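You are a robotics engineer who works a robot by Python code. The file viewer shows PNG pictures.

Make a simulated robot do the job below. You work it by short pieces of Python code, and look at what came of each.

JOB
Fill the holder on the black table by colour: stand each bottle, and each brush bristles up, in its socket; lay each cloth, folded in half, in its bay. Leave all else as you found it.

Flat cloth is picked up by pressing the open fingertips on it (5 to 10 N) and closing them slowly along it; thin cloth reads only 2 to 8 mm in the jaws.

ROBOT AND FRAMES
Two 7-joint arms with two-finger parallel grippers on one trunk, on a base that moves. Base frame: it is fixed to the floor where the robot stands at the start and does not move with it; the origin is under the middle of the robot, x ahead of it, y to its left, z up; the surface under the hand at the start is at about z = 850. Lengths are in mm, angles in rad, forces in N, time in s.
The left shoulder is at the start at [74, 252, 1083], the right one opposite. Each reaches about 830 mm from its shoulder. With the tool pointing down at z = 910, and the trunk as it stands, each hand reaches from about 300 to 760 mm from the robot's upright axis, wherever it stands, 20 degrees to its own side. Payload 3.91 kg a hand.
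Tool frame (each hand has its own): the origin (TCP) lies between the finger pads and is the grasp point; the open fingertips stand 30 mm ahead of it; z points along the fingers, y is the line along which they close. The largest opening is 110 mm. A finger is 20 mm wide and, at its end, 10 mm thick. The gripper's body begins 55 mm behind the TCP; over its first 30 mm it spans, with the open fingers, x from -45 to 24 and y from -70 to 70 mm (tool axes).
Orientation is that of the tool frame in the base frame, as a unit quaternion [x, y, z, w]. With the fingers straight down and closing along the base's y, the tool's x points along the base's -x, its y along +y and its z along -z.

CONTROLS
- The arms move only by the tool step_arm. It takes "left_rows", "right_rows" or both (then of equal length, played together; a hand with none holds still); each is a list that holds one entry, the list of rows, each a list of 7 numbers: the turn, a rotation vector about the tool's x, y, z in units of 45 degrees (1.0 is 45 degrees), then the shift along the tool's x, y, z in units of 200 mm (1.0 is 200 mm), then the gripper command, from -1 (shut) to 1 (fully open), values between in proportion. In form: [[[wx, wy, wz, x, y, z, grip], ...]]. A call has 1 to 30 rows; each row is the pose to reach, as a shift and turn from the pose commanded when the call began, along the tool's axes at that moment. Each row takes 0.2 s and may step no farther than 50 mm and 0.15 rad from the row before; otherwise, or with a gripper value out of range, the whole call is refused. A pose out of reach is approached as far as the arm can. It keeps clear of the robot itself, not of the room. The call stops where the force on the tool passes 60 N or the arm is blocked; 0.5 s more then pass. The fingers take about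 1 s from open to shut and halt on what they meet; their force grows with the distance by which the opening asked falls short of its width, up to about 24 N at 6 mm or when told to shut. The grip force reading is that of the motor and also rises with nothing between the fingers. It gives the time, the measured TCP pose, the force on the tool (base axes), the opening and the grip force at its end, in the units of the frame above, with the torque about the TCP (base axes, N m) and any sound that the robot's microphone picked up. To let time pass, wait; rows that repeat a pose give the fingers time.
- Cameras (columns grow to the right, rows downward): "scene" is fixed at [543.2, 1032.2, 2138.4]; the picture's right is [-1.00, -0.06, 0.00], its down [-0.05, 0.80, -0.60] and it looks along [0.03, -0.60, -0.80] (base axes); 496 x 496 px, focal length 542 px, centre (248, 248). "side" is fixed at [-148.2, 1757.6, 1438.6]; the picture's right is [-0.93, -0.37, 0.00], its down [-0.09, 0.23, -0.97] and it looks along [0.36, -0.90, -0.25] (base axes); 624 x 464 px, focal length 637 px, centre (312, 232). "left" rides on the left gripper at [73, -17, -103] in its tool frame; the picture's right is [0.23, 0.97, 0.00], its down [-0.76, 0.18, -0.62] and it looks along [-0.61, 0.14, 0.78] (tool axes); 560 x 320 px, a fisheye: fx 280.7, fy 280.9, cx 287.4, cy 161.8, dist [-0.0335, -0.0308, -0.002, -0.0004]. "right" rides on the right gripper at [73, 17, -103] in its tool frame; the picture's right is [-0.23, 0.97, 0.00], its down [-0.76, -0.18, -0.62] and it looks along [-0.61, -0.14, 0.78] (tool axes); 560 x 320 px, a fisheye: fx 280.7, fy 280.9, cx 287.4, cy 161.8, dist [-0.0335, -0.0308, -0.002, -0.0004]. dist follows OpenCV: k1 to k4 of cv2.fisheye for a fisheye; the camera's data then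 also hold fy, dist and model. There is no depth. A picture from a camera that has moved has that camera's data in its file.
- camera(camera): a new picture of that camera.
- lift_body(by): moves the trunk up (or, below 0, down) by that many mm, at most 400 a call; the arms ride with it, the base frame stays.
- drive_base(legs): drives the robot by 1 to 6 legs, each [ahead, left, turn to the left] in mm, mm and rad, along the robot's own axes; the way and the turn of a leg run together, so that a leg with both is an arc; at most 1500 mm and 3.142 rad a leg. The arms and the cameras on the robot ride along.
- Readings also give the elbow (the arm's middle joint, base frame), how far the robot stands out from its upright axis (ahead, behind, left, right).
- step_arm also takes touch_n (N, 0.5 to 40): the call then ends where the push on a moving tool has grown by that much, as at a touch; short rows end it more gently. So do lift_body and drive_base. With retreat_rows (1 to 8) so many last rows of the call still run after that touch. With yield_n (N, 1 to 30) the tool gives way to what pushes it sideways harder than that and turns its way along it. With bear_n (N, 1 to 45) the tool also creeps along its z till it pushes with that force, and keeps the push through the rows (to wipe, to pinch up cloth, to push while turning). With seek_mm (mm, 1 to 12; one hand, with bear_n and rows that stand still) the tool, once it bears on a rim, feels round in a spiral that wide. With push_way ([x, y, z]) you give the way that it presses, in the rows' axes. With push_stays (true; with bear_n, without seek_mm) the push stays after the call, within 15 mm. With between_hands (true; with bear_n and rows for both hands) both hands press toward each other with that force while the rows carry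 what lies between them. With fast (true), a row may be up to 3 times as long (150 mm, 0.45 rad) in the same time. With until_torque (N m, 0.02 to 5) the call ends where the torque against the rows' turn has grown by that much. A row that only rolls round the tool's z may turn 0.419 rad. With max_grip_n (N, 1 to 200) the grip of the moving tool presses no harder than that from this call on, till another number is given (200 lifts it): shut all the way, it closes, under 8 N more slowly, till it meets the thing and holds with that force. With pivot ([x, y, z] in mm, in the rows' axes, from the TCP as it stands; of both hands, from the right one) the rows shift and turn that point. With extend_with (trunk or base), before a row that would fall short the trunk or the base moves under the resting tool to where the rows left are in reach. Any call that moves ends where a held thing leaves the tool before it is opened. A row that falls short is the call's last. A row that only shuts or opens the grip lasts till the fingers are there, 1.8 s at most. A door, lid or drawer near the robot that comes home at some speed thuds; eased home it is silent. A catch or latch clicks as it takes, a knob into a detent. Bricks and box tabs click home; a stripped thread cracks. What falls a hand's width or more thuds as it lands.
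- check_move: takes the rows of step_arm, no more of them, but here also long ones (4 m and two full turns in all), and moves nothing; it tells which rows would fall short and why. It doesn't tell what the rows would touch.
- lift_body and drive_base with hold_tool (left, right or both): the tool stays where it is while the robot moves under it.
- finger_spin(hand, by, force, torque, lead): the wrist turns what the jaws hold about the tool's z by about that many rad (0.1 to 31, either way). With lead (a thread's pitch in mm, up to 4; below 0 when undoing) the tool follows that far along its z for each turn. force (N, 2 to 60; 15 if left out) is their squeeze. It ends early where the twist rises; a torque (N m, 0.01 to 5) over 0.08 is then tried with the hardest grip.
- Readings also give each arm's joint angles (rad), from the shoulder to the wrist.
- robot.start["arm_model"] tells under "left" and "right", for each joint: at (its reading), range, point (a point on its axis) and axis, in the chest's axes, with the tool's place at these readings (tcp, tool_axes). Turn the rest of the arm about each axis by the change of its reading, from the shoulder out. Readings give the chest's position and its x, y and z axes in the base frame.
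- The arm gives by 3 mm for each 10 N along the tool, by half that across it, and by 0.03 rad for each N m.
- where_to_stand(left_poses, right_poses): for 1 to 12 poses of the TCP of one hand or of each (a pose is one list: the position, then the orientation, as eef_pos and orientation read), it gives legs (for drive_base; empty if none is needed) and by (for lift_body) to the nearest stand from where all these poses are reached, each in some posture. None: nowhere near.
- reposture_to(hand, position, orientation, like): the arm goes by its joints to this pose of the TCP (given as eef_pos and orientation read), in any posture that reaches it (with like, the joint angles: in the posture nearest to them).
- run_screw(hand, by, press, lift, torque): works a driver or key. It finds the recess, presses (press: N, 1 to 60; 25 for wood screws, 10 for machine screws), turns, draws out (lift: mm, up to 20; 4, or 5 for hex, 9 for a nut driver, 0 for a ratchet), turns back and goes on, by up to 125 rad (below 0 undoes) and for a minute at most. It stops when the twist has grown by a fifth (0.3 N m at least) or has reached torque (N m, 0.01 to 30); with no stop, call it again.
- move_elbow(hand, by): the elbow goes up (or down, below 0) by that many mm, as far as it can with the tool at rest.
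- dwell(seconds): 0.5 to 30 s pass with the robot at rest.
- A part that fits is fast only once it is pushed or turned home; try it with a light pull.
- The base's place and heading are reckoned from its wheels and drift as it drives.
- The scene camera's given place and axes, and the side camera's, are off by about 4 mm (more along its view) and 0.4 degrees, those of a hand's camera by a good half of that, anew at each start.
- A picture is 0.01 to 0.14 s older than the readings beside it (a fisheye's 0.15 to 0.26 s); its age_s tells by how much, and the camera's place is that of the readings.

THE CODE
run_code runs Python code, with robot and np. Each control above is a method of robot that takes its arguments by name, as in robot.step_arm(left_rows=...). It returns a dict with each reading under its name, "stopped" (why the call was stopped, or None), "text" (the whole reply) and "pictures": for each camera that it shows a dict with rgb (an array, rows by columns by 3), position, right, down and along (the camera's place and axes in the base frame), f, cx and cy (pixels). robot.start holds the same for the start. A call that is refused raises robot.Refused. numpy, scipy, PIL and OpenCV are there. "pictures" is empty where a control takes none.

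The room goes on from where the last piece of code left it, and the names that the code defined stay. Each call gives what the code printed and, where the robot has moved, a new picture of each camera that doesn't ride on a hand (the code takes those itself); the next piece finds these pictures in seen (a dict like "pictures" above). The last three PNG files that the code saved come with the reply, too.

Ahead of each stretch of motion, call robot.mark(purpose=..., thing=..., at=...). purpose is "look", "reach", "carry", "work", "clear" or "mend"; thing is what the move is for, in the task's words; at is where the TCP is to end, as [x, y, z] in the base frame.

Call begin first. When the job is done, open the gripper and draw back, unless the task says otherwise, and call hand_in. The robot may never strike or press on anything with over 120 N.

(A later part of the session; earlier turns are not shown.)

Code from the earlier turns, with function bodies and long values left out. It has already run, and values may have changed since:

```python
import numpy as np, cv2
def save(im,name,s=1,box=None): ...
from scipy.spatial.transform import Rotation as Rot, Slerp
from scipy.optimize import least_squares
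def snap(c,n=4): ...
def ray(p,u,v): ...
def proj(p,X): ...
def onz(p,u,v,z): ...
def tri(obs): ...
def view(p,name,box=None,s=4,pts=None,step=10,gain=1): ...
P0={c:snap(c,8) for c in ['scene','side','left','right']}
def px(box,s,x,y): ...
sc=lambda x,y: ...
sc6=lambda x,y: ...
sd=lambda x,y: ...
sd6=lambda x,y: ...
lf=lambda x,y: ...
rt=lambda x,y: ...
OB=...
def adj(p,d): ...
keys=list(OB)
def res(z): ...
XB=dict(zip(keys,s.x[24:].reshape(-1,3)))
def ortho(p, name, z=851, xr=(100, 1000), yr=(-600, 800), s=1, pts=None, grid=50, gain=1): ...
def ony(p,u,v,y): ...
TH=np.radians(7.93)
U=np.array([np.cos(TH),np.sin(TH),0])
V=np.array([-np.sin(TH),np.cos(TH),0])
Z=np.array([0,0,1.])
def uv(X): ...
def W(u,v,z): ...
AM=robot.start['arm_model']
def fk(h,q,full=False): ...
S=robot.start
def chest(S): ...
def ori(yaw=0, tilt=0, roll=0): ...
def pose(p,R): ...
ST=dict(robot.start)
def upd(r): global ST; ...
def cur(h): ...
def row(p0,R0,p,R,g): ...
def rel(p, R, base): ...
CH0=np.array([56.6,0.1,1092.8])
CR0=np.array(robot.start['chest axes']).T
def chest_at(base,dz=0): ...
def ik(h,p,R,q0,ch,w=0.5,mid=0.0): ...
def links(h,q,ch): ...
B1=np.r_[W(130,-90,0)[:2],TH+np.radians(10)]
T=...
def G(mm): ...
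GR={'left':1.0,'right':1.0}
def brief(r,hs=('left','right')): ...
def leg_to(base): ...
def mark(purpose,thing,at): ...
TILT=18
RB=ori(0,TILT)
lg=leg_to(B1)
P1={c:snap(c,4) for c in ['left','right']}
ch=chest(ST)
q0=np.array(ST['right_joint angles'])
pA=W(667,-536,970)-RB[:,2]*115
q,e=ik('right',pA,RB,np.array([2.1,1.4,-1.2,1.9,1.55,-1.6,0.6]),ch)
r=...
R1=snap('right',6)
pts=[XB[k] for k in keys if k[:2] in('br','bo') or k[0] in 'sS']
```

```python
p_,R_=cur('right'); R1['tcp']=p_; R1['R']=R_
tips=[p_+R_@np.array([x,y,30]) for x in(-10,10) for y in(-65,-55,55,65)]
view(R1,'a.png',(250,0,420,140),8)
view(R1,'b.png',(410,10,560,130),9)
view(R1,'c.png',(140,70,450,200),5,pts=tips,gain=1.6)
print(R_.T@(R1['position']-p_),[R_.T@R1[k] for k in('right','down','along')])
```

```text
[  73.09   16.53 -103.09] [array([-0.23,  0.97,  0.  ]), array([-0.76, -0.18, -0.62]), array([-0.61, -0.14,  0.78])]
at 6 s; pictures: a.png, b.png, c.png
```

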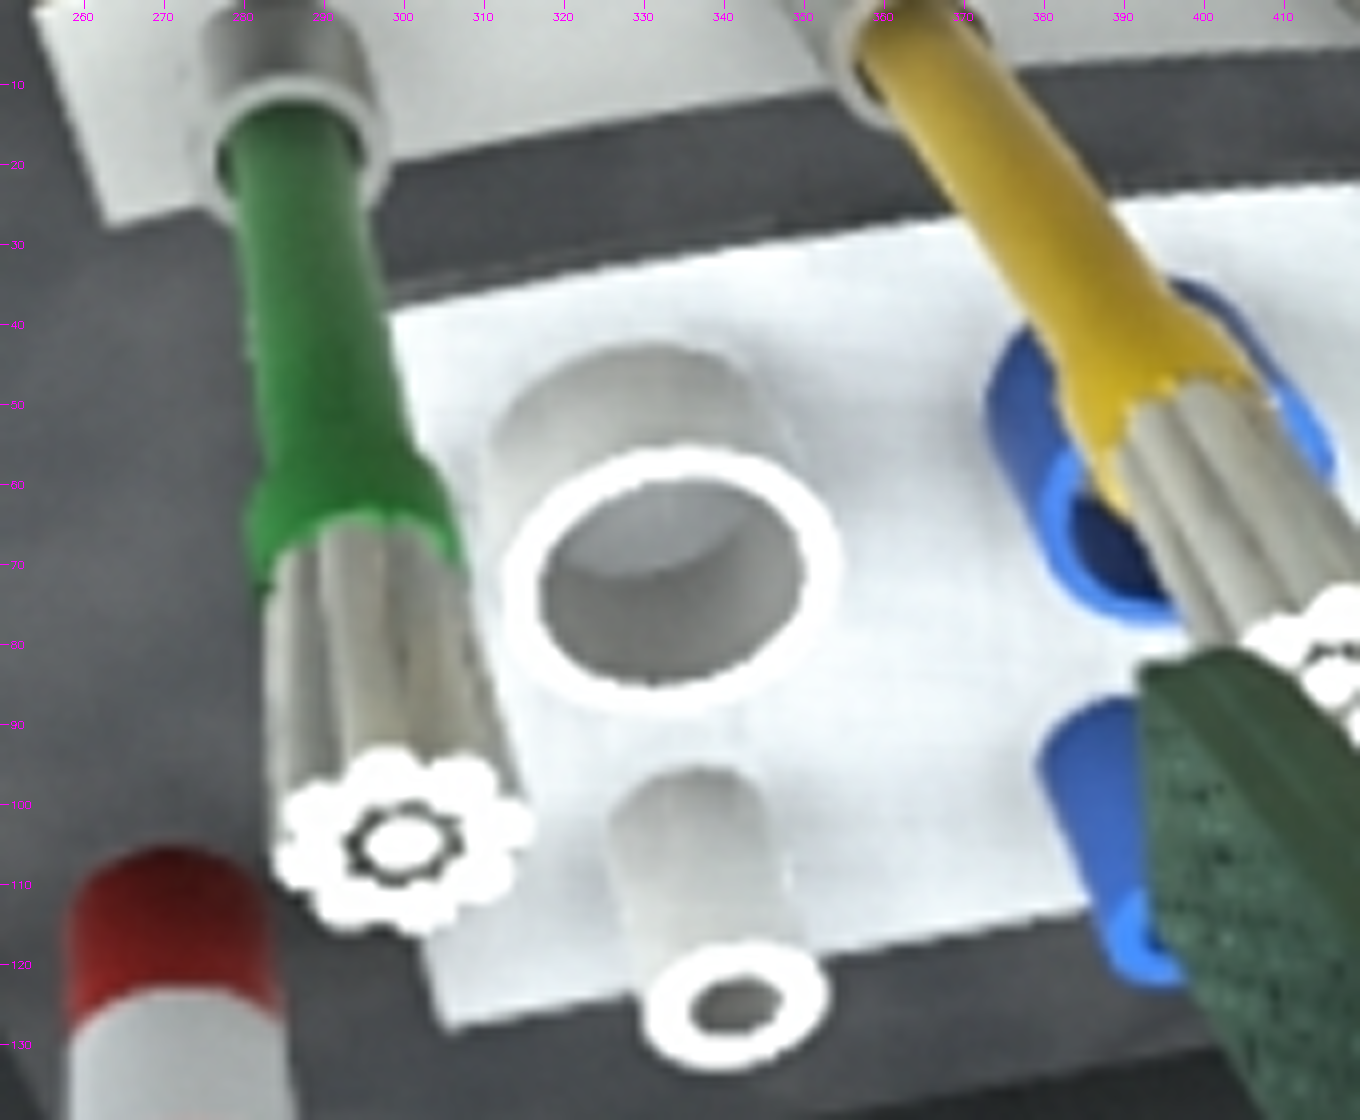

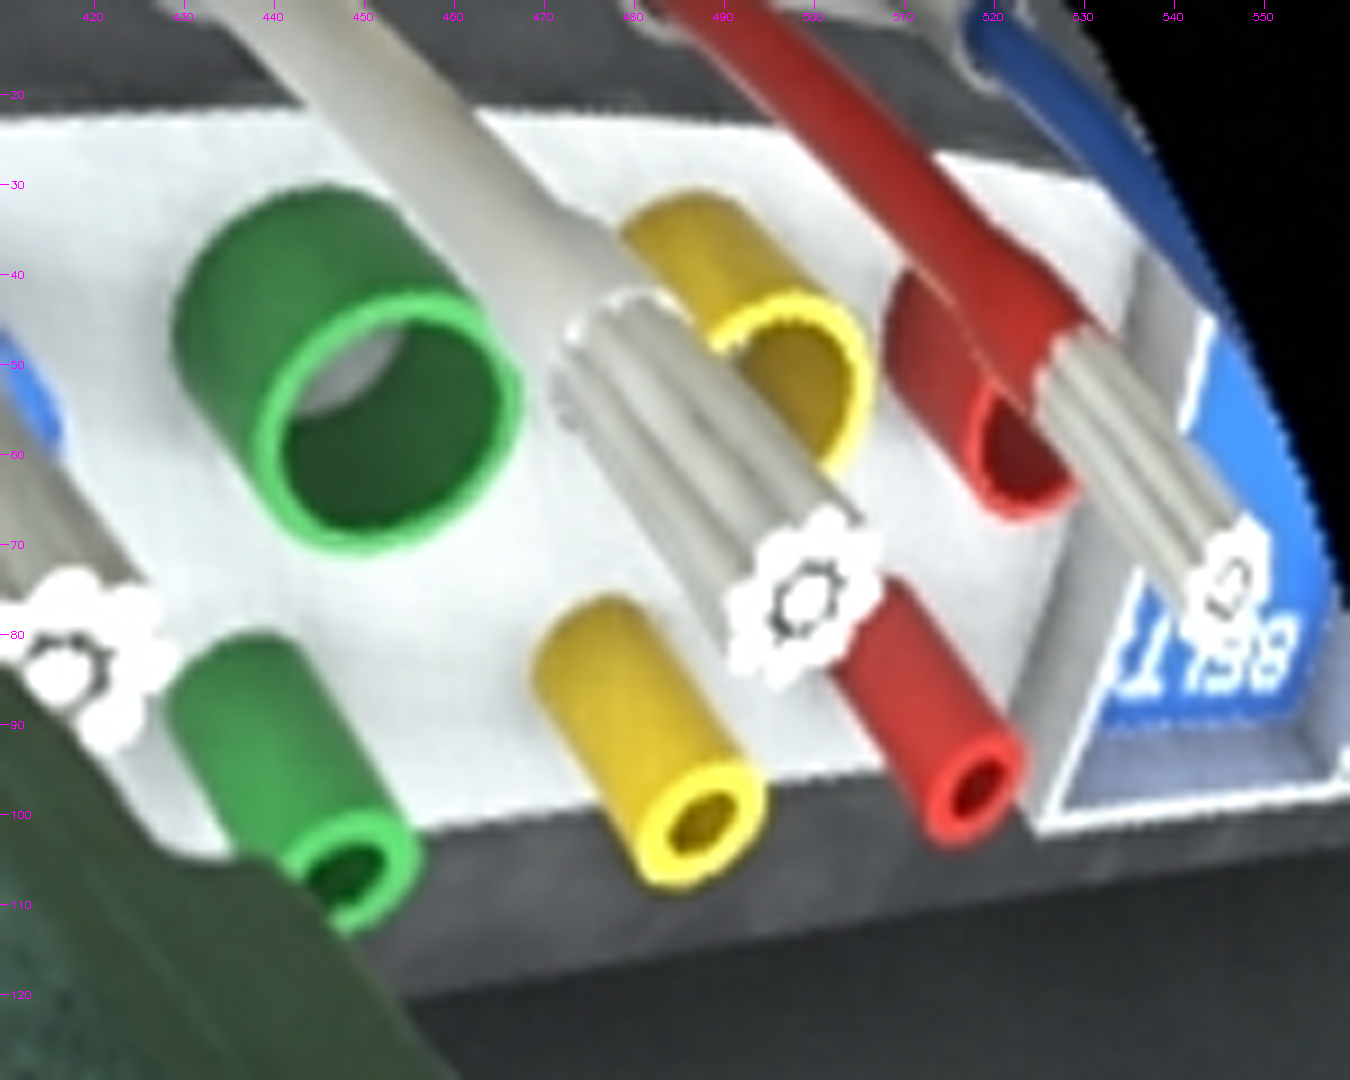

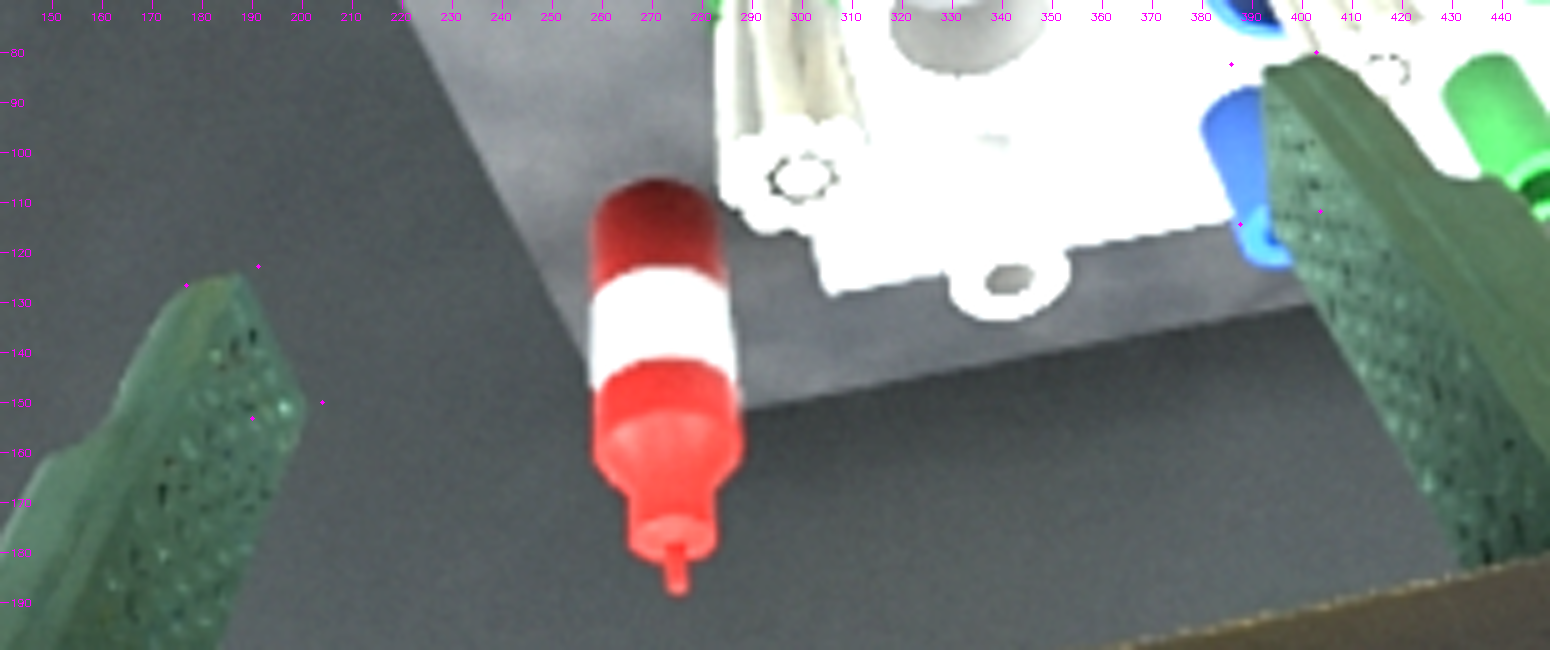

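```python
from scipy.ndimage import map_coordinates
def samp(p,X,ch=None):
    q=proj(p,X); im=p['rgb'].astype(float)
    return np.stack([map_coordinates(im[...,c],[q[...,1],q[...,0]],order=3,mode='constant',cval=np.nan,prefilter=True) if False else map_coordinates(im[...,c],[q[...,1],q[...,0]],order=1,mode='constant',cval=np.nan) for c in range(3)],-1)
def circfit(p,X,r,sign=1,win=3.5,angs=None,it=3,fixr=False):
    X=np.array(X,float); 
    A=np.radians(np.arange(0,360,6) if angs is None else angs)
    dirs=np.cos(A)[:,None]*U+np.sin(A)[:,None]*V
    for k in range(it):
        rs=np.arange(max(r-win,1),r+win,0.1)
        I=samp(p,X+dirs[:,None,:]*rs[None,:,None]).sum(-1)
        g=(I[:,10:]-I[:,:-10])*sign; rr=rs[5:-5]
        ok=~np.isnan(g).any(1); g=g[ok]; d=dirs[ok]
        w=np.clip(g-0.5*g.max(1,keepdims=True),0,None); st=g.max(1)
        keep=(st>0.35*np.percentile(st,75))&(w.sum(1)>0)
        re=(w*rr).sum(1)[keep]/w.sum(1)[keep]; pts=X+d[keep]*re[:,None]
        s=least_squares(lambda c:np.hypot(pts[:,0]-c[0],pts[:,1]-c[1])-(r if fixr else c[2]),[X[0],X[1],r],loss='cauchy',f_scale=0.3)
        X[:2]=s.x[:2]; r=r if fixr else s.x[2]; win=max(win*0.75,2.2)
    return X,r,float(np.median(np.abs(s.fun))),int(keep.sum())
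a8=lambda x,y:('R1',)+px((250,0),8,x,y)
b9=lambda x,y:('R1',)+px((410,10),9,x,y)
r2=lambda x,y:('P1r',)+px((0,0),2,x,y)
l2=lambda x,y:('P1l',)+px((0,0),2,x,y)
OB2={k:list(v) for k,v in OB.items()}
def add(k,*o): OB2.setdefault(k,[]).extend(o)
add('brG',a8(403,843),r2(484,316)); add('brY',b9(58,679),r2(676,306)); add('brW',b9(806,599)); add('brR',b9(1228,591),r2(976,294),l2(81,253)); add('brB',r2(1057,292),l2(188,299))
add('SW',sc6(355,319),a8(673,583),r2(582,291)); add('sW',a8(736,1005),r2(587,395),l2(47,271)); add('sB',r2(693,389),l2(92,296))
add('SG',b9(390,423)); add('sG',b9(346,875),l2(149,322)); add('sY',b9(702,822)); add('sR',b9(978,788))
add('t_far_r',b9(1040,838)); add('botR_tip',('R1',274.9,187.5)); add('botG_tip',r2(487,90)); add('botW_tip',r2(709,102)); add('botY_tip',r2(1023,146),l2(170,103)); add('botB_tip',r2(1074,181),l2(283,167))
add('rackc',a8(108,226),r2(477,202)); add('platec',a8(450,1030),r2(527,397),sc6(132,308)); add('b_far_l',r2(1074,74),l2(636,66)); add('r_far_r',l2(703,82)); add('r_far_l',l2(940,254)); add('g_far_r',l2(977,274)); add('t_near_r',l2(483,103)); add('t_near_l',l2(1050,392))
PP=dict(P0); PP.update(R1=R1,P1r=P1['right'],P1l=P1['left'])
cams2=list(PP); keys2=list(OB2)
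X0=np.array([tri([(PP[c],u,v) for c,u,v in OB2[k]])[0] for k in keys2]); n=6*len(cams2)
def res(z):
    C={c:adj(PP[c],z[6*i:6*i+6]) for i,c in enumerate(cams2)}
    X=z[n:].reshape(-1,3); r=[]
    for k,x in zip(keys2,X):
        for c,u,v in OB2[k]: r+=list((proj(C[c],x)-[u,v])/(0.3 if c in('scene','side','R1') else 0.7))
        if k[:2] in('g_','r_','b_','y_'): r.append((x[2]-851)/1.0)
    for i,c in enumerate(cams2):
        r+=list(z[6*i:6*i+3]/(4 if i<2 else 3.5)); r+=list(z[6*i+3:6*i+6]/0.006)
    return np.array(r)
s=least_squares(res,np.r_[np.zeros(n),X0.ravel()],loss='soft_l1',x_scale='jac',max_nfev=40)
D2={c:s.x[6*i:6*i+6] for i,c in enumerate(cams2)}
for c in cams2: print(c,uv(D2[c][:3]),np.degrees(uv(D2[c][3:])).round(2))
CC={c:adj(PP[c],D2[c]) for c in cams2}
XB=dict(zip(keys2,s.x[n:].reshape(-1,3)))
for k in keys2: print(k,uv(XB[k]).round(1),np.abs([proj(CC[c],XB[k])-[u,v] for c,u,v in OB2[k]]).max().round(1))
for k,r0 in [('sW',8.5),('sY',8.5),('sG',8.5),('sR',8.5),('SW',22),('SG',22)]:
    X,r_,e,nn=circfit(CC['R1'],XB[k],r0); print(k,uv(X),round(r_,2),round(e,2),nn)
```

```text
scene [ 1.04 -3.45 -0.87] [0.1  0.04 0.08]
side [3.03 1.37 0.54] [-0.13  0.09 -0.29]
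left [-1.51  1.18  5.25] [-0.31  0.04  0.46]
right [ 1.69  0.33 -0.2 ] [-0.06 -0.07  0.29]
R1 [ 0.43 -1.75 -1.54] [ 0.15 -0.52  0.06]
P1r [-0.62 -0.54 -2.21] [ 0.25 -0.59  0.29]
P1l [-5.14  2.17  6.37] [-0.55 -0.3   0.24]
g_far_r [537.6 340.1 850.6] 0.3
g_near_r [284.4 337.5 851.6] 0.7
g_near_l [279.5 587.4 850.8] 0.1
g_far_l [532.2 588.7 851.3] 0.1
r_far_r [526.8  27.9 850.5] 0.4
r_near_l [291.6 297.1 850.8] 0.4
r_far_l [542.6 277.5 851.4] 1.1
b_far_l [535.6 -14.7 850.3] 0.6
b_far_r [ 534.9 -264.1  851.2] 0.5
y_far_l [ 541.8 -321.7  850.7] 0.7
y_far_r [ 530.4 -570.7  850.9] 0.4
y_near_r [ 278.5 -555.7  851.8] 0.4
t_far_r [881.5 -87.4 883.4] 1.0
t_near_r [582.7 -89.  883.1] 0.7
t_near_l [581.8 580.9 882.9] 0.8
t_far_l [880.9 581.7 881. ] 0.1
tab_nl [249.8 661.9 847.6] 0.5
botR_tip [ 842.6 -594.2  980.2] 1.4
botY_tip [ 590.5 -235.8  980.3] 0.7
botB_tip [ 606.6 -163.3  978.3] 0.6
botG_tip [ 578.8 -524.1  979.5] 0.7
botW_tip [ 588.5 -430.   977.5] 0.4
brB [ 667.8 -194.9 1016.4] 0.3
brR [ 667.7 -279.3 1017.2] 0.2
brW [ 667.7 -363.5 1017.3] 0.1
brY [ 667.9 -448.  1017.6] 0.5
brG [ 668.2 -532.6 1017.6] 0.5
sR [ 836.9 -153.7  904. ] 0.2
sY [ 836.9 -239.1  904.2] 0.4
sG [ 837.2 -323.1  904.3] 0.7
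sB [ 837.3 -408.1  904.9] 0.8
sW [ 837.1 -492.9  905.1] 0.3
SR [ 751.3 -151.8  889.6] 0.2
SY [ 751.2 -235.4  890.8] 0.3
SG [ 752.  -324.2  888.7] 0.4
SW [ 752.  -493.   890.4] 2.3
rackc [ 692.8 -564.   849. ] 0.7
platec [ 883.2 -546.9  860.1] 0.6
sW [ 837.29 -493.15  905.06] 7.92 0.16 60
sY [ 836.91 -238.96  904.17] 8.46 0.2 60
sG [ 837.13 -323.09  904.26] 8.15 0.19 57
sR [ 836.67 -154.03  904.05] 8.31 0.23 60
SW [ 752.65 -493.29  890.37] 20.54 0.12 60
SG [ 753.21 -323.16  888.74] 21.18 0.17 53
at 6 s; pictures: none, as the robot has not moved
```

```python
def plan(start,wps,rad=25,vmax=38,acc=16,nmin=2,N=None):
    # start=(p,R,g); wps list of (p,R,g[,corner radius]); returns poses on a rounded, eased path
    Pn=[start]+[w[:3] for w in wps]; rads=[0]+[(w[3] if len(w)>3 else rad) for w in wps]
    Rr=start[1]
    Xs=np.array([np.r_[p,Rot.from_matrix(R@Rr.T).as_rotvec()*330,g] for p,R,g in Pn])
    dist=lambda a,b:max(np.linalg.norm((a-b)[:3]),np.linalg.norm((a-b)[3:6]),1e-6)
    pts=[Xs[0]]
    for i in range(1,len(Xs)-1):
        d0,d1=dist(Xs[i],Xs[i-1]),dist(Xs[i],Xs[i+1])
        a=Xs[i]+(Xs[i-1]-Xs[i])*min(rads[i]/d0,.5 if i>1 else .8); b=Xs[i]+(Xs[i+1]-Xs[i])*min(rads[i]/d1,.5 if i<len(Xs)-2 else .8)
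        for t in np.linspace(0,1,15): pts.append((1-t)**2*a+2*t*(1-t)*Xs[i]+t*t*b)
    pts.append(Xs[-1]); pts=np.array(pts)
    s=np.r_[0,np.cumsum([dist(a,b) for a,b in zip(pts[:-1],pts[1:])])]; L=s[-1]
    def prof(n): return np.minimum(np.minimum(np.arange(1,n+1)-.4,np.arange(n,0,-1)-.6)*acc,vmax)
    if N is None:
        N=nmin
        while prof(N).sum()<L: N+=1
    v=prof(N); ss=np.cumsum(v)/v.sum()*L
    out=np.array([np.interp(ss,s,pts[:,k]) for k in range(7)]).T
    return [(o[:3],Rot.from_rotvec(o[3:6]/330).as_matrix()@Rr,o[6]) for o in out]
def send(paths,check=True,dry=False,**kw):
    n=max(len(v) for v in paths.values()); args={}
    for h,pa in paths.items():
        p0,R0=cur(h); pa=list(pa)+[pa[-1]]*(n-len(pa))
        args[h+'_rows']=[[row(p0,R0,p,R,g) for p,R,g in pa]]
    if check or dry:
        c=robot.check_move(**args)
        if dry: print(n,'rows',c['text']); return c
        if not c.get('every row is in reach'): raise RuntimeError(c['text'])
    r=upd(robot.step_arm(**args,**kw))
    for h,pa in paths.items(): GR[h]=pa[-1][2]
    brief(r,list(paths)); return r
def mk(h,wps,**kw): return plan(cur(h)+(GR[h],),wps,**kw)
def hsnap(h,n=5):
    p=snap(h,n); p['tcp'],p['R']=cur(h); return p
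OFF=W(1.1,-1.4,-0.6)   # true - told
BR={'B':-194.9,'R':-279.3,'W':-363.6,'Y':-448.0,'G':-532.6}
SV={'R':-153.9,'Y':-238.7,'G':-323.4,'B':-408.2,'W':-493.0}
GP=np.array([-2,0,5.])
def brush_tcp(c): return W(668,BR[c],977)-OFF-RB@GP
pg=brush_tcp('G'); print(uv(pg))
mark('reach','green brush',pg)
pr=mk('right',[(pg-RB[:,2]*55,RB,G(48)),(pg,RB,G(44))],vmax=28)
pl=mk('left',[(W(500,130,1090),ori(0,10),1.0)],N=len(pr)+1)
r=send({'right':pr,'left':pl})
R2=hsnap('right')
view(R2,'a.png',s=3,step=20,pts=[W(837,v,904.5) for v in SV.values()]+[W(752,v,889.5) for v in SV.values()]+[XB['brG']])
```

```text
[ 663.45 -531.2   981.74]
Traceback (most recent call last):
  File "code13", line 46, in <module>
    r=send({'right':pr,'left':pl})
  File "code13", line 30, in send
    if not c.get('every row is in reach'): raise RuntimeError(c['text'])
                                           ^^^^^^^^^^^^^^^^^^^^^^^^^^^^^
RuntimeError: every row is in reach
at 6 s; pictures: scene, side
```

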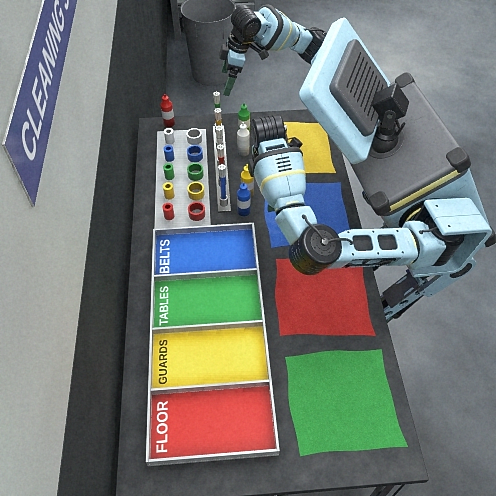

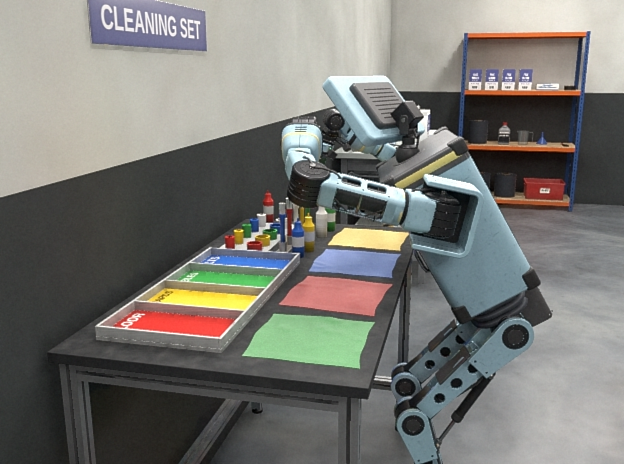

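```python
def send(paths,check=True,dry=False,**kw):
    n=max(len(v) for v in paths.values()); args={}
    for h,pa in paths.items():
        p0,R0=cur(h); pa=list(pa)+[pa[-1]]*(n-len(pa))
        args[h+'_rows']=[[row(p0,R0,p,R,g) for p,R,g in pa]]
    if check or dry:
        c=robot.check_move(**args)
        if dry: print(n,'rows',c['text']); return c
        if 'fall short' in c['text'] or 'every row is in reach' not in c['text']: raise RuntimeError(c['text'])
    r=upd(robot.step_arm(**args,**kw))
    for h,pa in paths.items(): GR[h]=pa[-1][2]
    brief(r,list(paths)); return r
pl=mk('left',[(W(510,120,1090),ori(10,8),1.0)])
pr=mk('right',[(pg-RB[:,2]*55,RB,G(48)),(pg,RB,G(44))],N=max(len(pl),7))
print(len(pl),len(pr))
r=send({'right':pr,'left':pl})
R2=hsnap('right')
SOCK=[W(837,v,904.5) for v in SV.values()]+[W(752,v,889.5) for v in SV.values()]
view(R2,'a.png',s=3,step=20,pts=SOCK+[XB['brG']])
```

```text
7 7
t 8.1 stopped: None
  right uvz [ 663.4 -531.1  981.6] F [-0.2, 0.3, -0.2] gap 45.1 gf 0.1 q [ 1.63  1.57 -0.86  1.9   1.5  -1.51  0.5 ]
  left uvz [ 509.8  120.5 1090.3] F [-0.1, -0.3, 0.0] gap 110.0 gf 0.0 q [ 2.47  0.66 -1.35  2.05 -1.24  1.8  -1.7 ]
at 8 s; pictures: scene, side, a.png
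```

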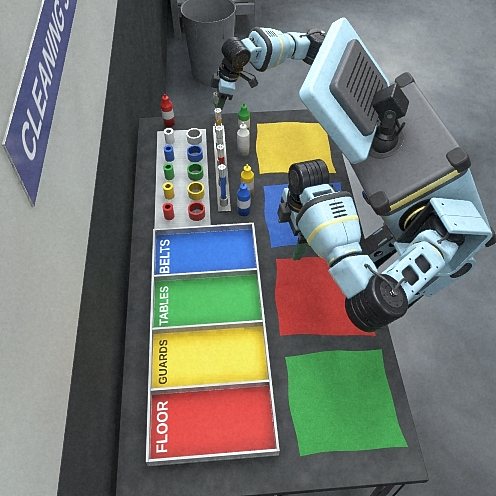

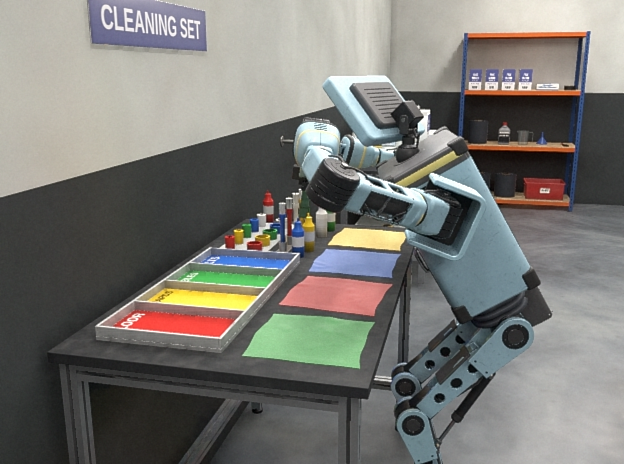

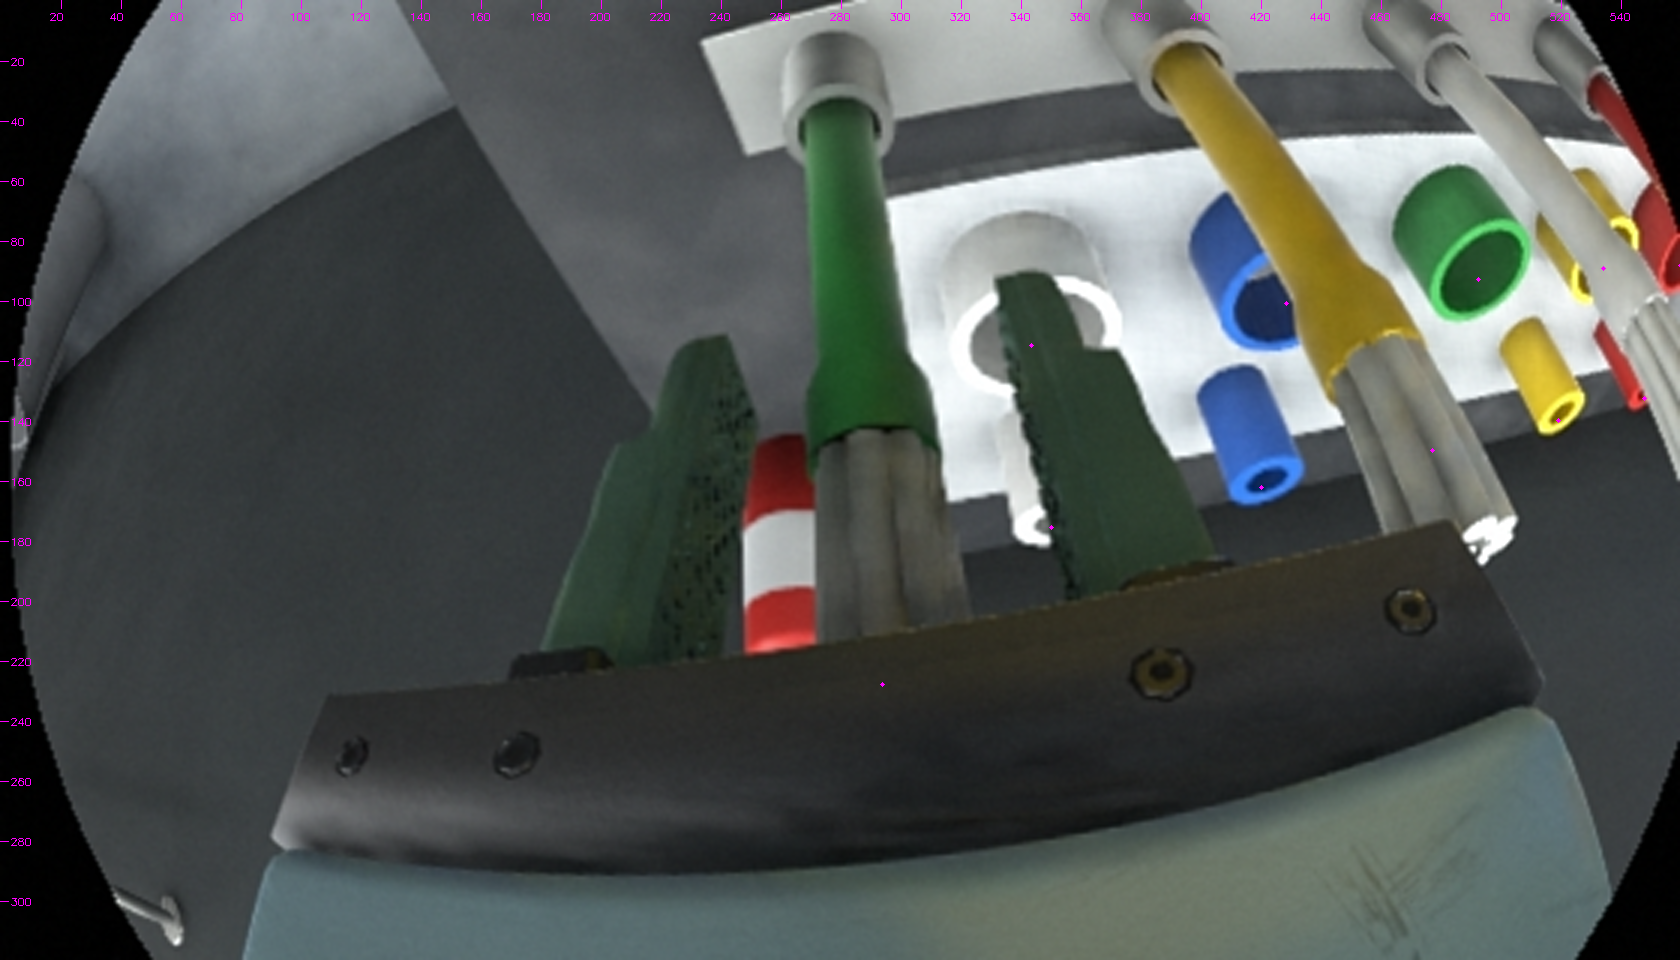

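```python
# camera correction, kept in the camera's own axes
Mc=np.array([R1[k] for k in('right','down','along')]); DC=np.r_[Mc@D2['R1'][:3],Mc@D2['R1'][3:]]
def cor(p):
    M=np.array([p[k] for k in('right','down','along')]).T; return adj(p,np.r_[M@DC[:3],M@DC[3:]])
c2=cor(R2)
for nm,X,r0 in [('sB',W(837,SV['B'],904.5),8.5),('sY',W(837,SV['Y'],904.5),8.5),('SG',W(752,SV['G'],889.5),21.3)]:
    X,r_,e,nn=circfit(c2,X,r0); print(nm,uv(X),round(r_,2),round(e,2),nn)
def hold(h,g,n=1): return [cur(h)+(g,)]*n
hov=lambda c:W(837,SV[c],977+64)-OFF-RB@GP
mark('reach','green brush',pg)
r=send({'right':hold('right',-1)},check=False)
if 12<r['right_finger_gap']<24:
    ph=hov('G'); mark('carry','green brush',ph-Z*58)
    p_,_=cur('right')
    r=send({'right':mk('right',[(p_+Z*70,RB,-1,22),(p_+Z*72+U*75+V*50,RB,-1,40),(ph,RB,-1)])})
    R3=hsnap('right'); c3=cor(R3)
    view(c3,'a.png',s=3,step=20,pts=SOCK)
    view(c3,'b.png',(230,0,340,90),10,pts=SOCK)
```

```text
sB [ 836.86 -406.49  904.5 ] 8.6 0.13 60
sY [ 835.5  -237.33  904.5 ] 8.27 0.16 60
SG [ 751.44 -322.29  889.5 ] 21.15 0.13 60
t 8.6 stopped: None
  right uvz [ 663.3 -531.1  981.5] F [-0.3, 0.1, -0.2] gap 20.6 gf 23.6 q [ 1.63  1.57 -0.86  1.9   1.5  -1.51  0.5 ]
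  ! left_mean force: [-0.18, -0.28, -0.03]
  ! right_mean force: [-0.28, 0.09, -0.3]
t 11.5 stopped: None
  right uvz [ 832.2 -321.8 1046.3] F [-0.3, 0.1, -0.5] gap 20.6 gf 24.2 q [ 2.05  0.7  -0.99  1.28  1.15 -1.82  0.61]
at 11 s; pictures: scene, side, a.png, b.png
```

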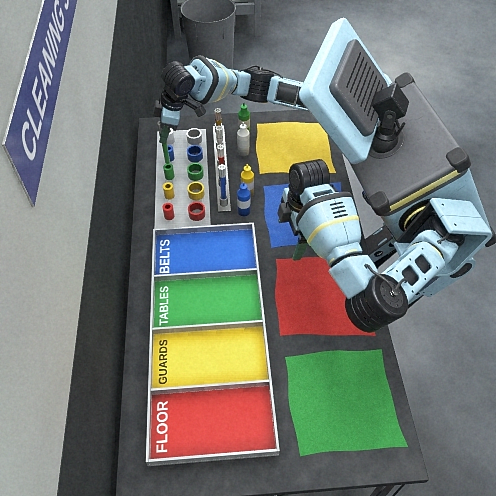

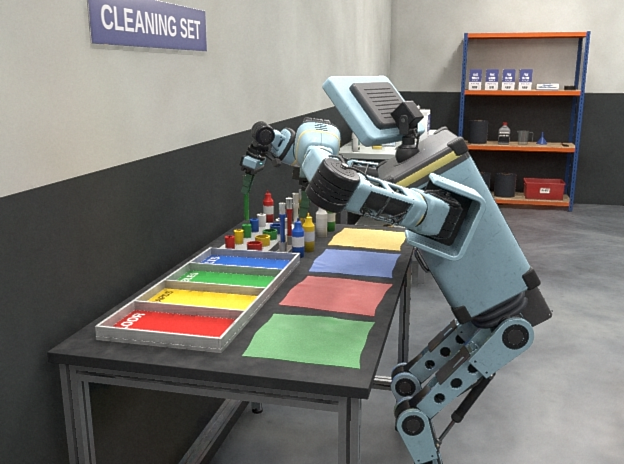

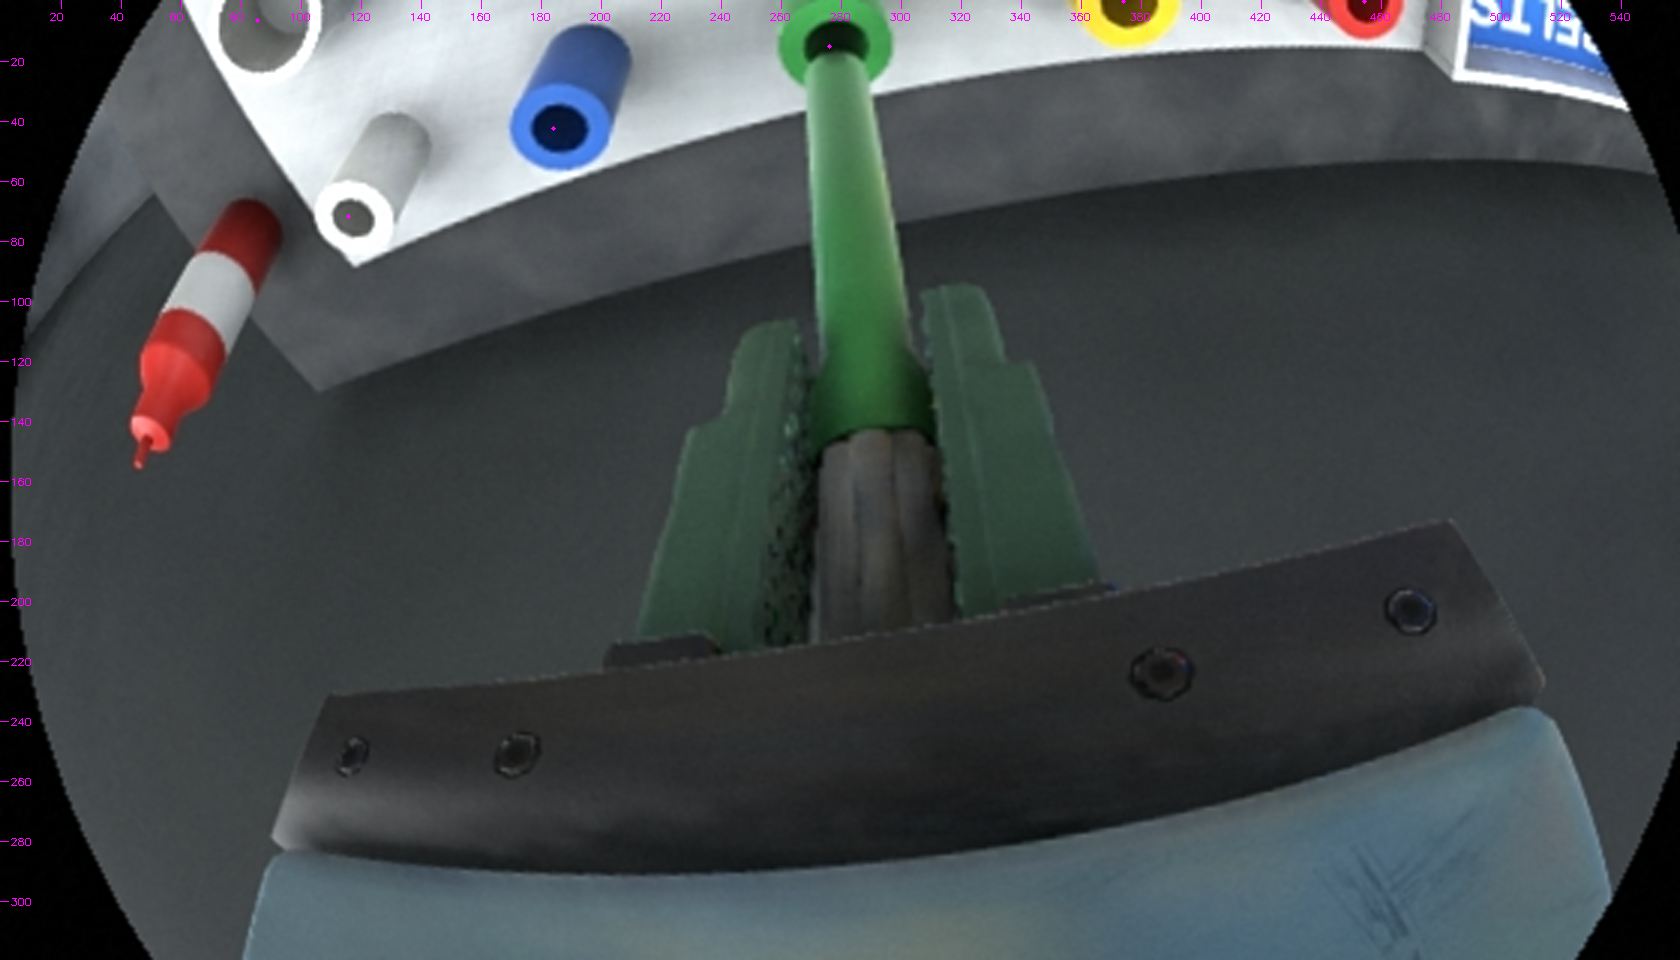

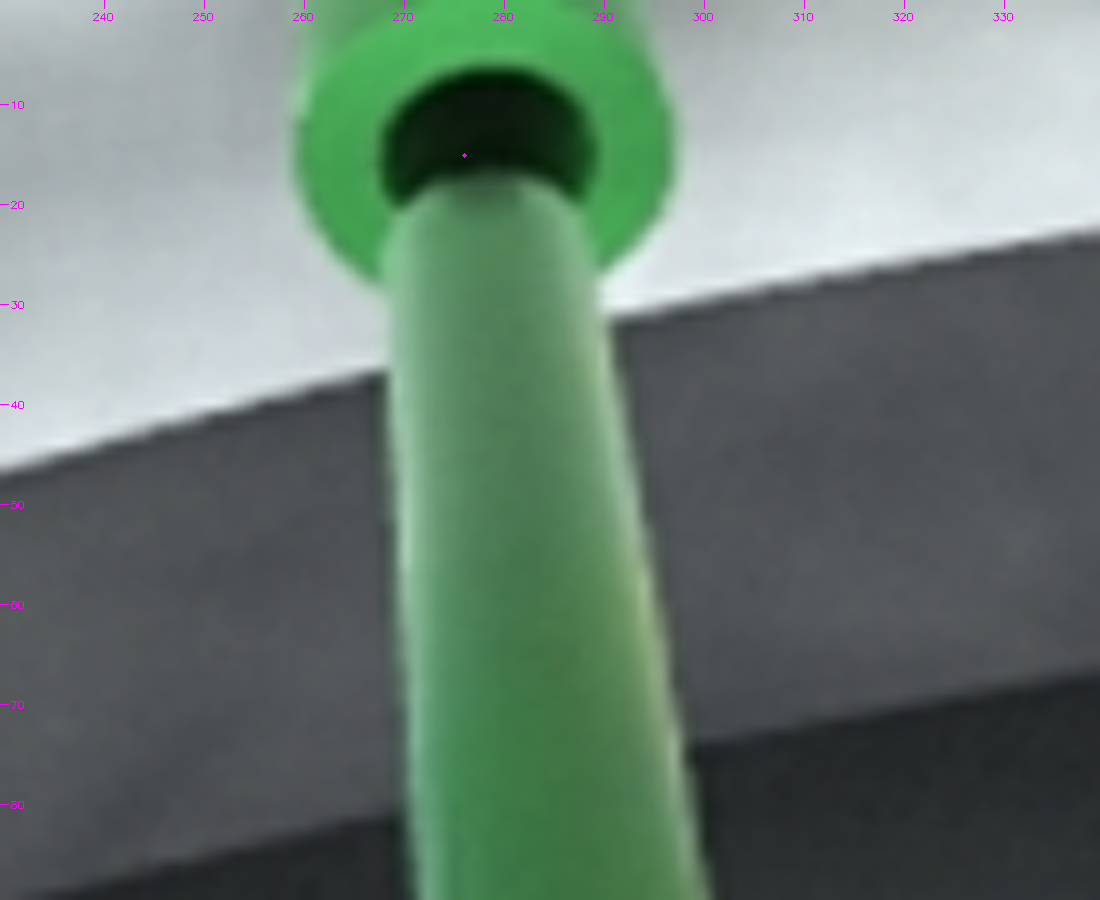

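```python
Sd=adj(snap('side',12),D2['side']); Sc=adj(snap('scene',12),D2['scene'])
for nm,X,r0,an in [('sB',W(837,SV['B'],904.5),8.5,None),('sW',W(837,SV['W'],904.5),8.5,None),('sG',W(837,SV['G'],904.5),8.5,np.arange(75,286,5))]:
    X,r_,e,nn=circfit(c3,X,r0,angs=an); print(nm,uv(X),round(r_,2),round(e,2),nn)
XG=X
Xb2,_,_,_=circfit(c2,W(837,SV['B'],904.5),8.5); Xb3,_,_,_=circfit(c3,W(837,SV['B'],904.5),8.5)
print('sB tri',uv(tri([(c2,*proj(c2,Xb2)),(c3,*proj(c3,Xb3))])[0]))
Xw1,_,_,_=circfit(CC['R1'],W(837,SV['W'],904.5),8.5); Xw3,_,_,_=circfit(c3,W(837,SV['W'],904.5),8.5)
print('sW tri',uv(tri([(CC['R1'],*proj(CC['R1'],Xw1)),(c3,*proj(c3,Xw3))])[0]))
for zb in (915,918,921,924):
    X,r_,e,nn=circfit(c3,W(837,-322,zb),7.5,sign=-1,angs=np.arange(130,236,4),fixr=True); print('tip',zb,uv(X),r_,round(e,2),nn)
view(Sd,'a.png',(230,165,270,245),12,pts=[W(837,SV['G'],z) for z in (904.5,918,1046)],gain=1.3)
view(Sc,'b.png',(150,115,190,185),12,pts=[W(837,SV['G'],z) for z in (904.5,918,1046)],gain=1.3)
# rack rims and plates from two views
for z in (880,884,888):
    print(z,[uv(circfit(c,W(668,BR['G'],z),8.8,angs=np.arange(95,266,5),win=2.5)[0]) for c in (CC['R1'],c2)])
print('rack corner',uv(tri([(CC['R1'],*px((250,0),8,108,226)),(c2,*px((0,0),3,748,156))])[0]))
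print('plate corner',uv(tri([(CC['R1'],*px((250,0),8,450,1030)),(c3,*px((0,0),3,355,267))])[0]))
```

```text
sB [ 838.07 -406.59  904.5 ] 8.85 0.05 60
sW [ 838.46 -491.9   904.5 ] 8.6 0.12 60
sG [ 837.8  -321.56  904.5 ] 8.96 0.05 43
sB tri [ 837.88 -406.41  904.26]
sW tri [ 839.06 -492.9   903.5 ]
tip 915 [ 841.02 -323.18  915.  ] 7.5 0.13 27
tip 918 [ 839.54 -322.95  918.  ] 7.5 0.12 27
tip 921 [ 838.05 -322.7   921.  ] 7.5 0.13 27
tip 924 [ 836.56 -322.45  924.  ] 7.5 0.14 27
880 [array([ 673.04, -533.55,  880.  ]), array([ 672.65, -532.82,  880.  ])]
884 [array([ 670.92, -533.38,  884.  ]), array([ 670.14, -532.44,  884.  ])]
888 [array([ 668.85, -533.2 ,  888.  ]), array([ 667.62, -532.06,  888.  ])]
rack corner [ 694.11 -563.92  846.9 ]
plate corner [ 884.53 -546.79  858.98]
at 11 s; pictures: a.png, b.png
```

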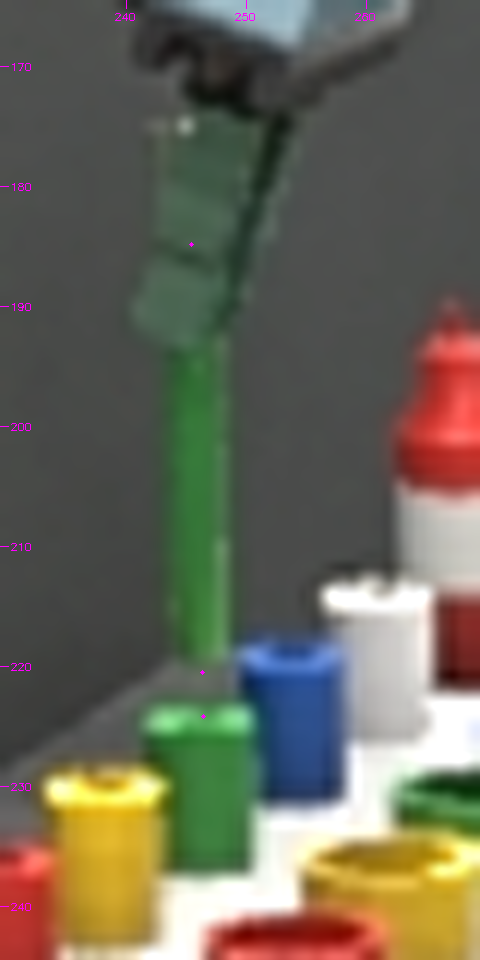

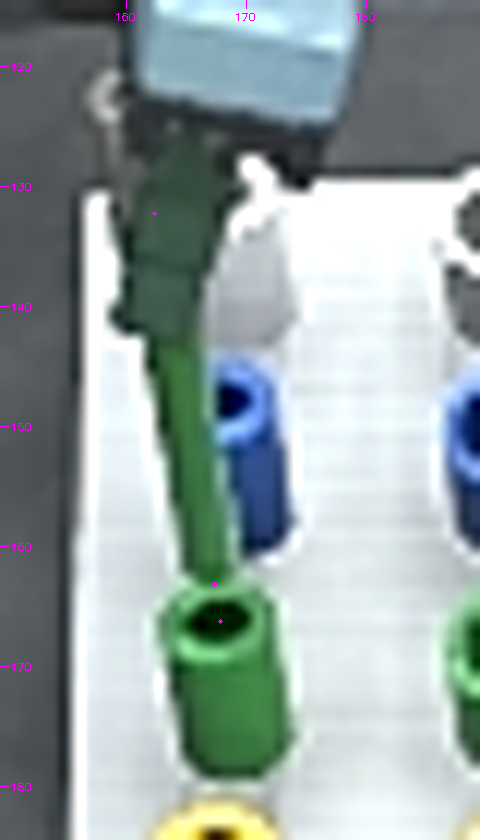

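```python
def lower(h,d,zend,R,g=-1,touch=4,first=10,step=8):
    p_,_=cur(h); a=p_+d; a[2]=p_[2]-first
    n=max(1,int(np.ceil((a[2]-zend)/step)))
    pa=[(a,R,g)]+[(np.r_[a[:2],z],R,g) for z in np.linspace(a[2],zend,n+1)[1:]]
    return send({h:pa},touch_n=touch)
r=lower('right',W(0.5,1.0,0),980,RB)
R4=hsnap('right'); view(cor(R4),'a.png',s=2,step=20,pts=SOCK)
print(r['text'])
```

```text
t 14.8 stopped: stopped in row 9 (right hand): the force on the tool changed by as much as was asked; the commanded pose now lies on the row's line, as far along as the tool got
  right uvz [ 832.2 -320.2  983.5] F [0.0, -0.2, 0.1] gap 20.6 gf 24.2 q [ 1.92  0.73 -0.99  1.36  1.11 -1.73  0.65]
clock: 14.8
left_eef_pos: [488.2, 189.6, 1090.1]
left_orientation: [-0.157, 0.985, 0.009, 0.07]
left_contact_force: [-0.2, -0.2, 0.2]
left_wrist_torque: [0.03, -0.03, 0.0]
left_finger_gap: 110.0
left_grip_force: 0.1
left_joint angles: [2.471, 0.665, -1.351, 2.051, -1.243, 1.796, -1.693]
left_elbow: [321.9, 441.9, 1191.3]
right_eef_pos: [868.4, -202.3, 983.5]
right_orientation: [-0.068, 0.985, 0.01, 0.156]
right_contact_force: [0.0, -0.2, 0.1]
right_wrist_torque: [0.01, -0.02, 0.0]
right_finger_gap: 20.6
right_grip_force: 24.2
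right_joint angles: [1.918, 0.731, -0.991, 1.356, 1.112, -1.726, 0.649]
right_elbow: [598.1, -404.2, 1051.1]
right joints allow a turn about the tool's z of: [2.618, -3.665]
trunk travel left (down, up): [-349.0, 165.0]
robot x, y, heading: [139.5, -72.5, 0.311]
stands out: [680.0, 310.0, 510.0, 540.0]
chest position: [192.1, -56.1, 1095.3]
chest axes: [[0.8176, 0.2636, -0.5119], [-0.3068, 0.9518, 0.0], [0.4872, 0.1571, 0.859]]
stopped in row 9 (right hand): the force on the tool changed by as much as was asked; the commanded pose now lies on the row's line, as far along as the tool got
at 15 s; pictures: scene, side, a.png
```

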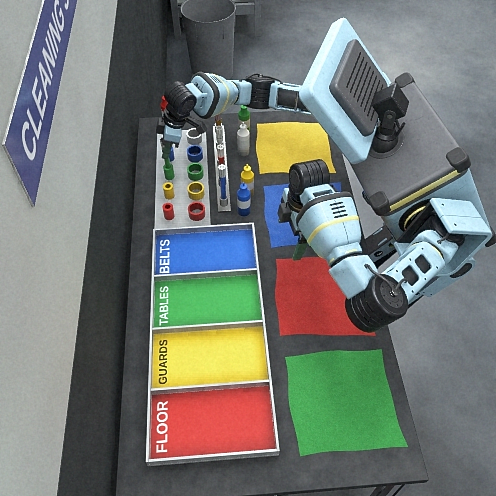

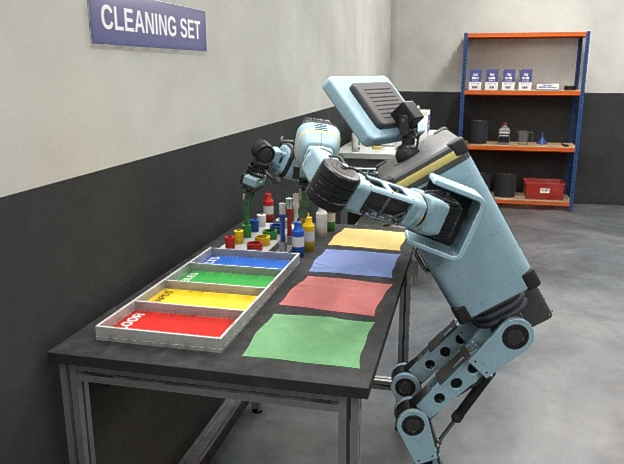

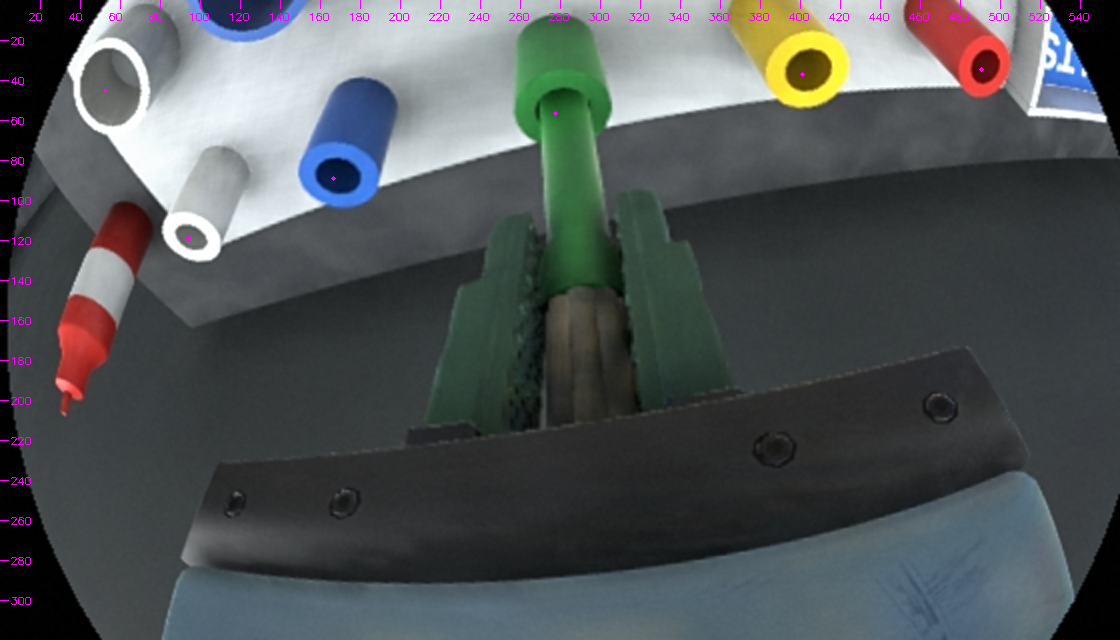

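```python
def track(h,q,path,ch):
    out=[]; cp,cR=ch; q=np.array(q,float)
    for p,R,g in path:
        pt=cR.T@(p-cp); Rt=cR.T@R
        for it in range(12):
            P_,R_,pts,axs=fk(h,q,True)
            J=np.vstack([np.cross(axs,P_-pts).T,axs.T*300])
            e=np.r_[pt-P_,Rot.from_matrix(Rt@R_.T).as_rotvec()*300]
            n=np.linalg.norm(e)
            if n<0.05: break
            q=q+np.linalg.pinv(J)@(e*min(1,12/n))
        out.append(q.copy())
    return np.array(out)
ch=chest(ST)
pp=plan((pg,RB,0),[(pg+Z*70,RB,-1,22),(pg+Z*72+U*75+V*50,RB,-1,40),(hov('G'),RB,-1)])
print(track('right',[1.63,1.57,-0.86,1.9,1.5,-1.51,0.5],pp,ch)[-1],'real 2.05 0.7 -0.99 1.28 1.15 -1.82 0.61')
def to_brush(c):
    p_,_=cur('right'); pg=brush_tcp(c)
    return pg,plan((p_,RB,G(44)),[(p_-RB[:,2]*88,RB,G(44),28),(pg-RB[:,2]*88,RB,G(44),28),(pg,RB,G(44))])
pg,pa=to_brush('R')
for q,(p,_,_) in zip(track('right',ST['right_joint angles'],pa,ch),pa): print(uv(p).round(0),uv(links('right',q,ch)[3]).round(0),q)
S2=snap('side',3); view(S2,'a.png',(220,100,400,260),6)
```

```text
[ 2.02  0.68 -0.93  1.28  1.1  -1.85  0.6 ] real 2.05 0.7 -0.99 1.28 1.15 -1.82 0.61
[ 829. -320.  993.] [ 537. -483. 1055.] [ 1.93  0.73 -0.99  1.36  1.12 -1.75  0.65]
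[ 821. -320. 1017.] [ 537. -484. 1065.] [ 1.97  0.74 -0.97  1.38  1.14 -1.8   0.66]
[ 808. -320. 1052.] [ 538. -485. 1080.] [ 2.02  0.74 -0.96  1.4   1.17 -1.87  0.68]
[ 776. -313. 1067.] [ 532. -495. 1082.] [ 2.02  0.77 -0.93  1.54  1.22 -1.94  0.77]
[ 739. -304. 1067.] [ 524. -507. 1076.] [ 1.99  0.81 -0.9   1.7   1.27 -1.98  0.89]
[ 703. -295. 1066.] [ 519. -516. 1072.] [ 1.97  0.84 -0.87  1.85  1.33 -2.02  1.01]
[ 666. -285. 1066.] [ 515. -521. 1070.] [ 1.96  0.86 -0.85  1.98  1.4  -2.06  1.13]
[ 643. -278. 1045.] [ 510. -527. 1059.] [ 1.91  0.88 -0.85  2.09  1.41 -2.04  1.22]
[ 655. -278. 1009.] [ 503. -533. 1042.] [ 1.83  0.9  -0.88  2.1   1.33 -1.96  1.19]
[ 661. -278.  988.] [ 499. -535. 1033.] [ 1.79  0.91 -0.9   2.09  1.28 -1.92  1.17]
[ 663. -278.  982.] [ 498. -536. 1031.] [ 1.78  0.92 -0.91  2.09  1.27 -1.91  1.17]
at 15 s; pictures: a.png
```

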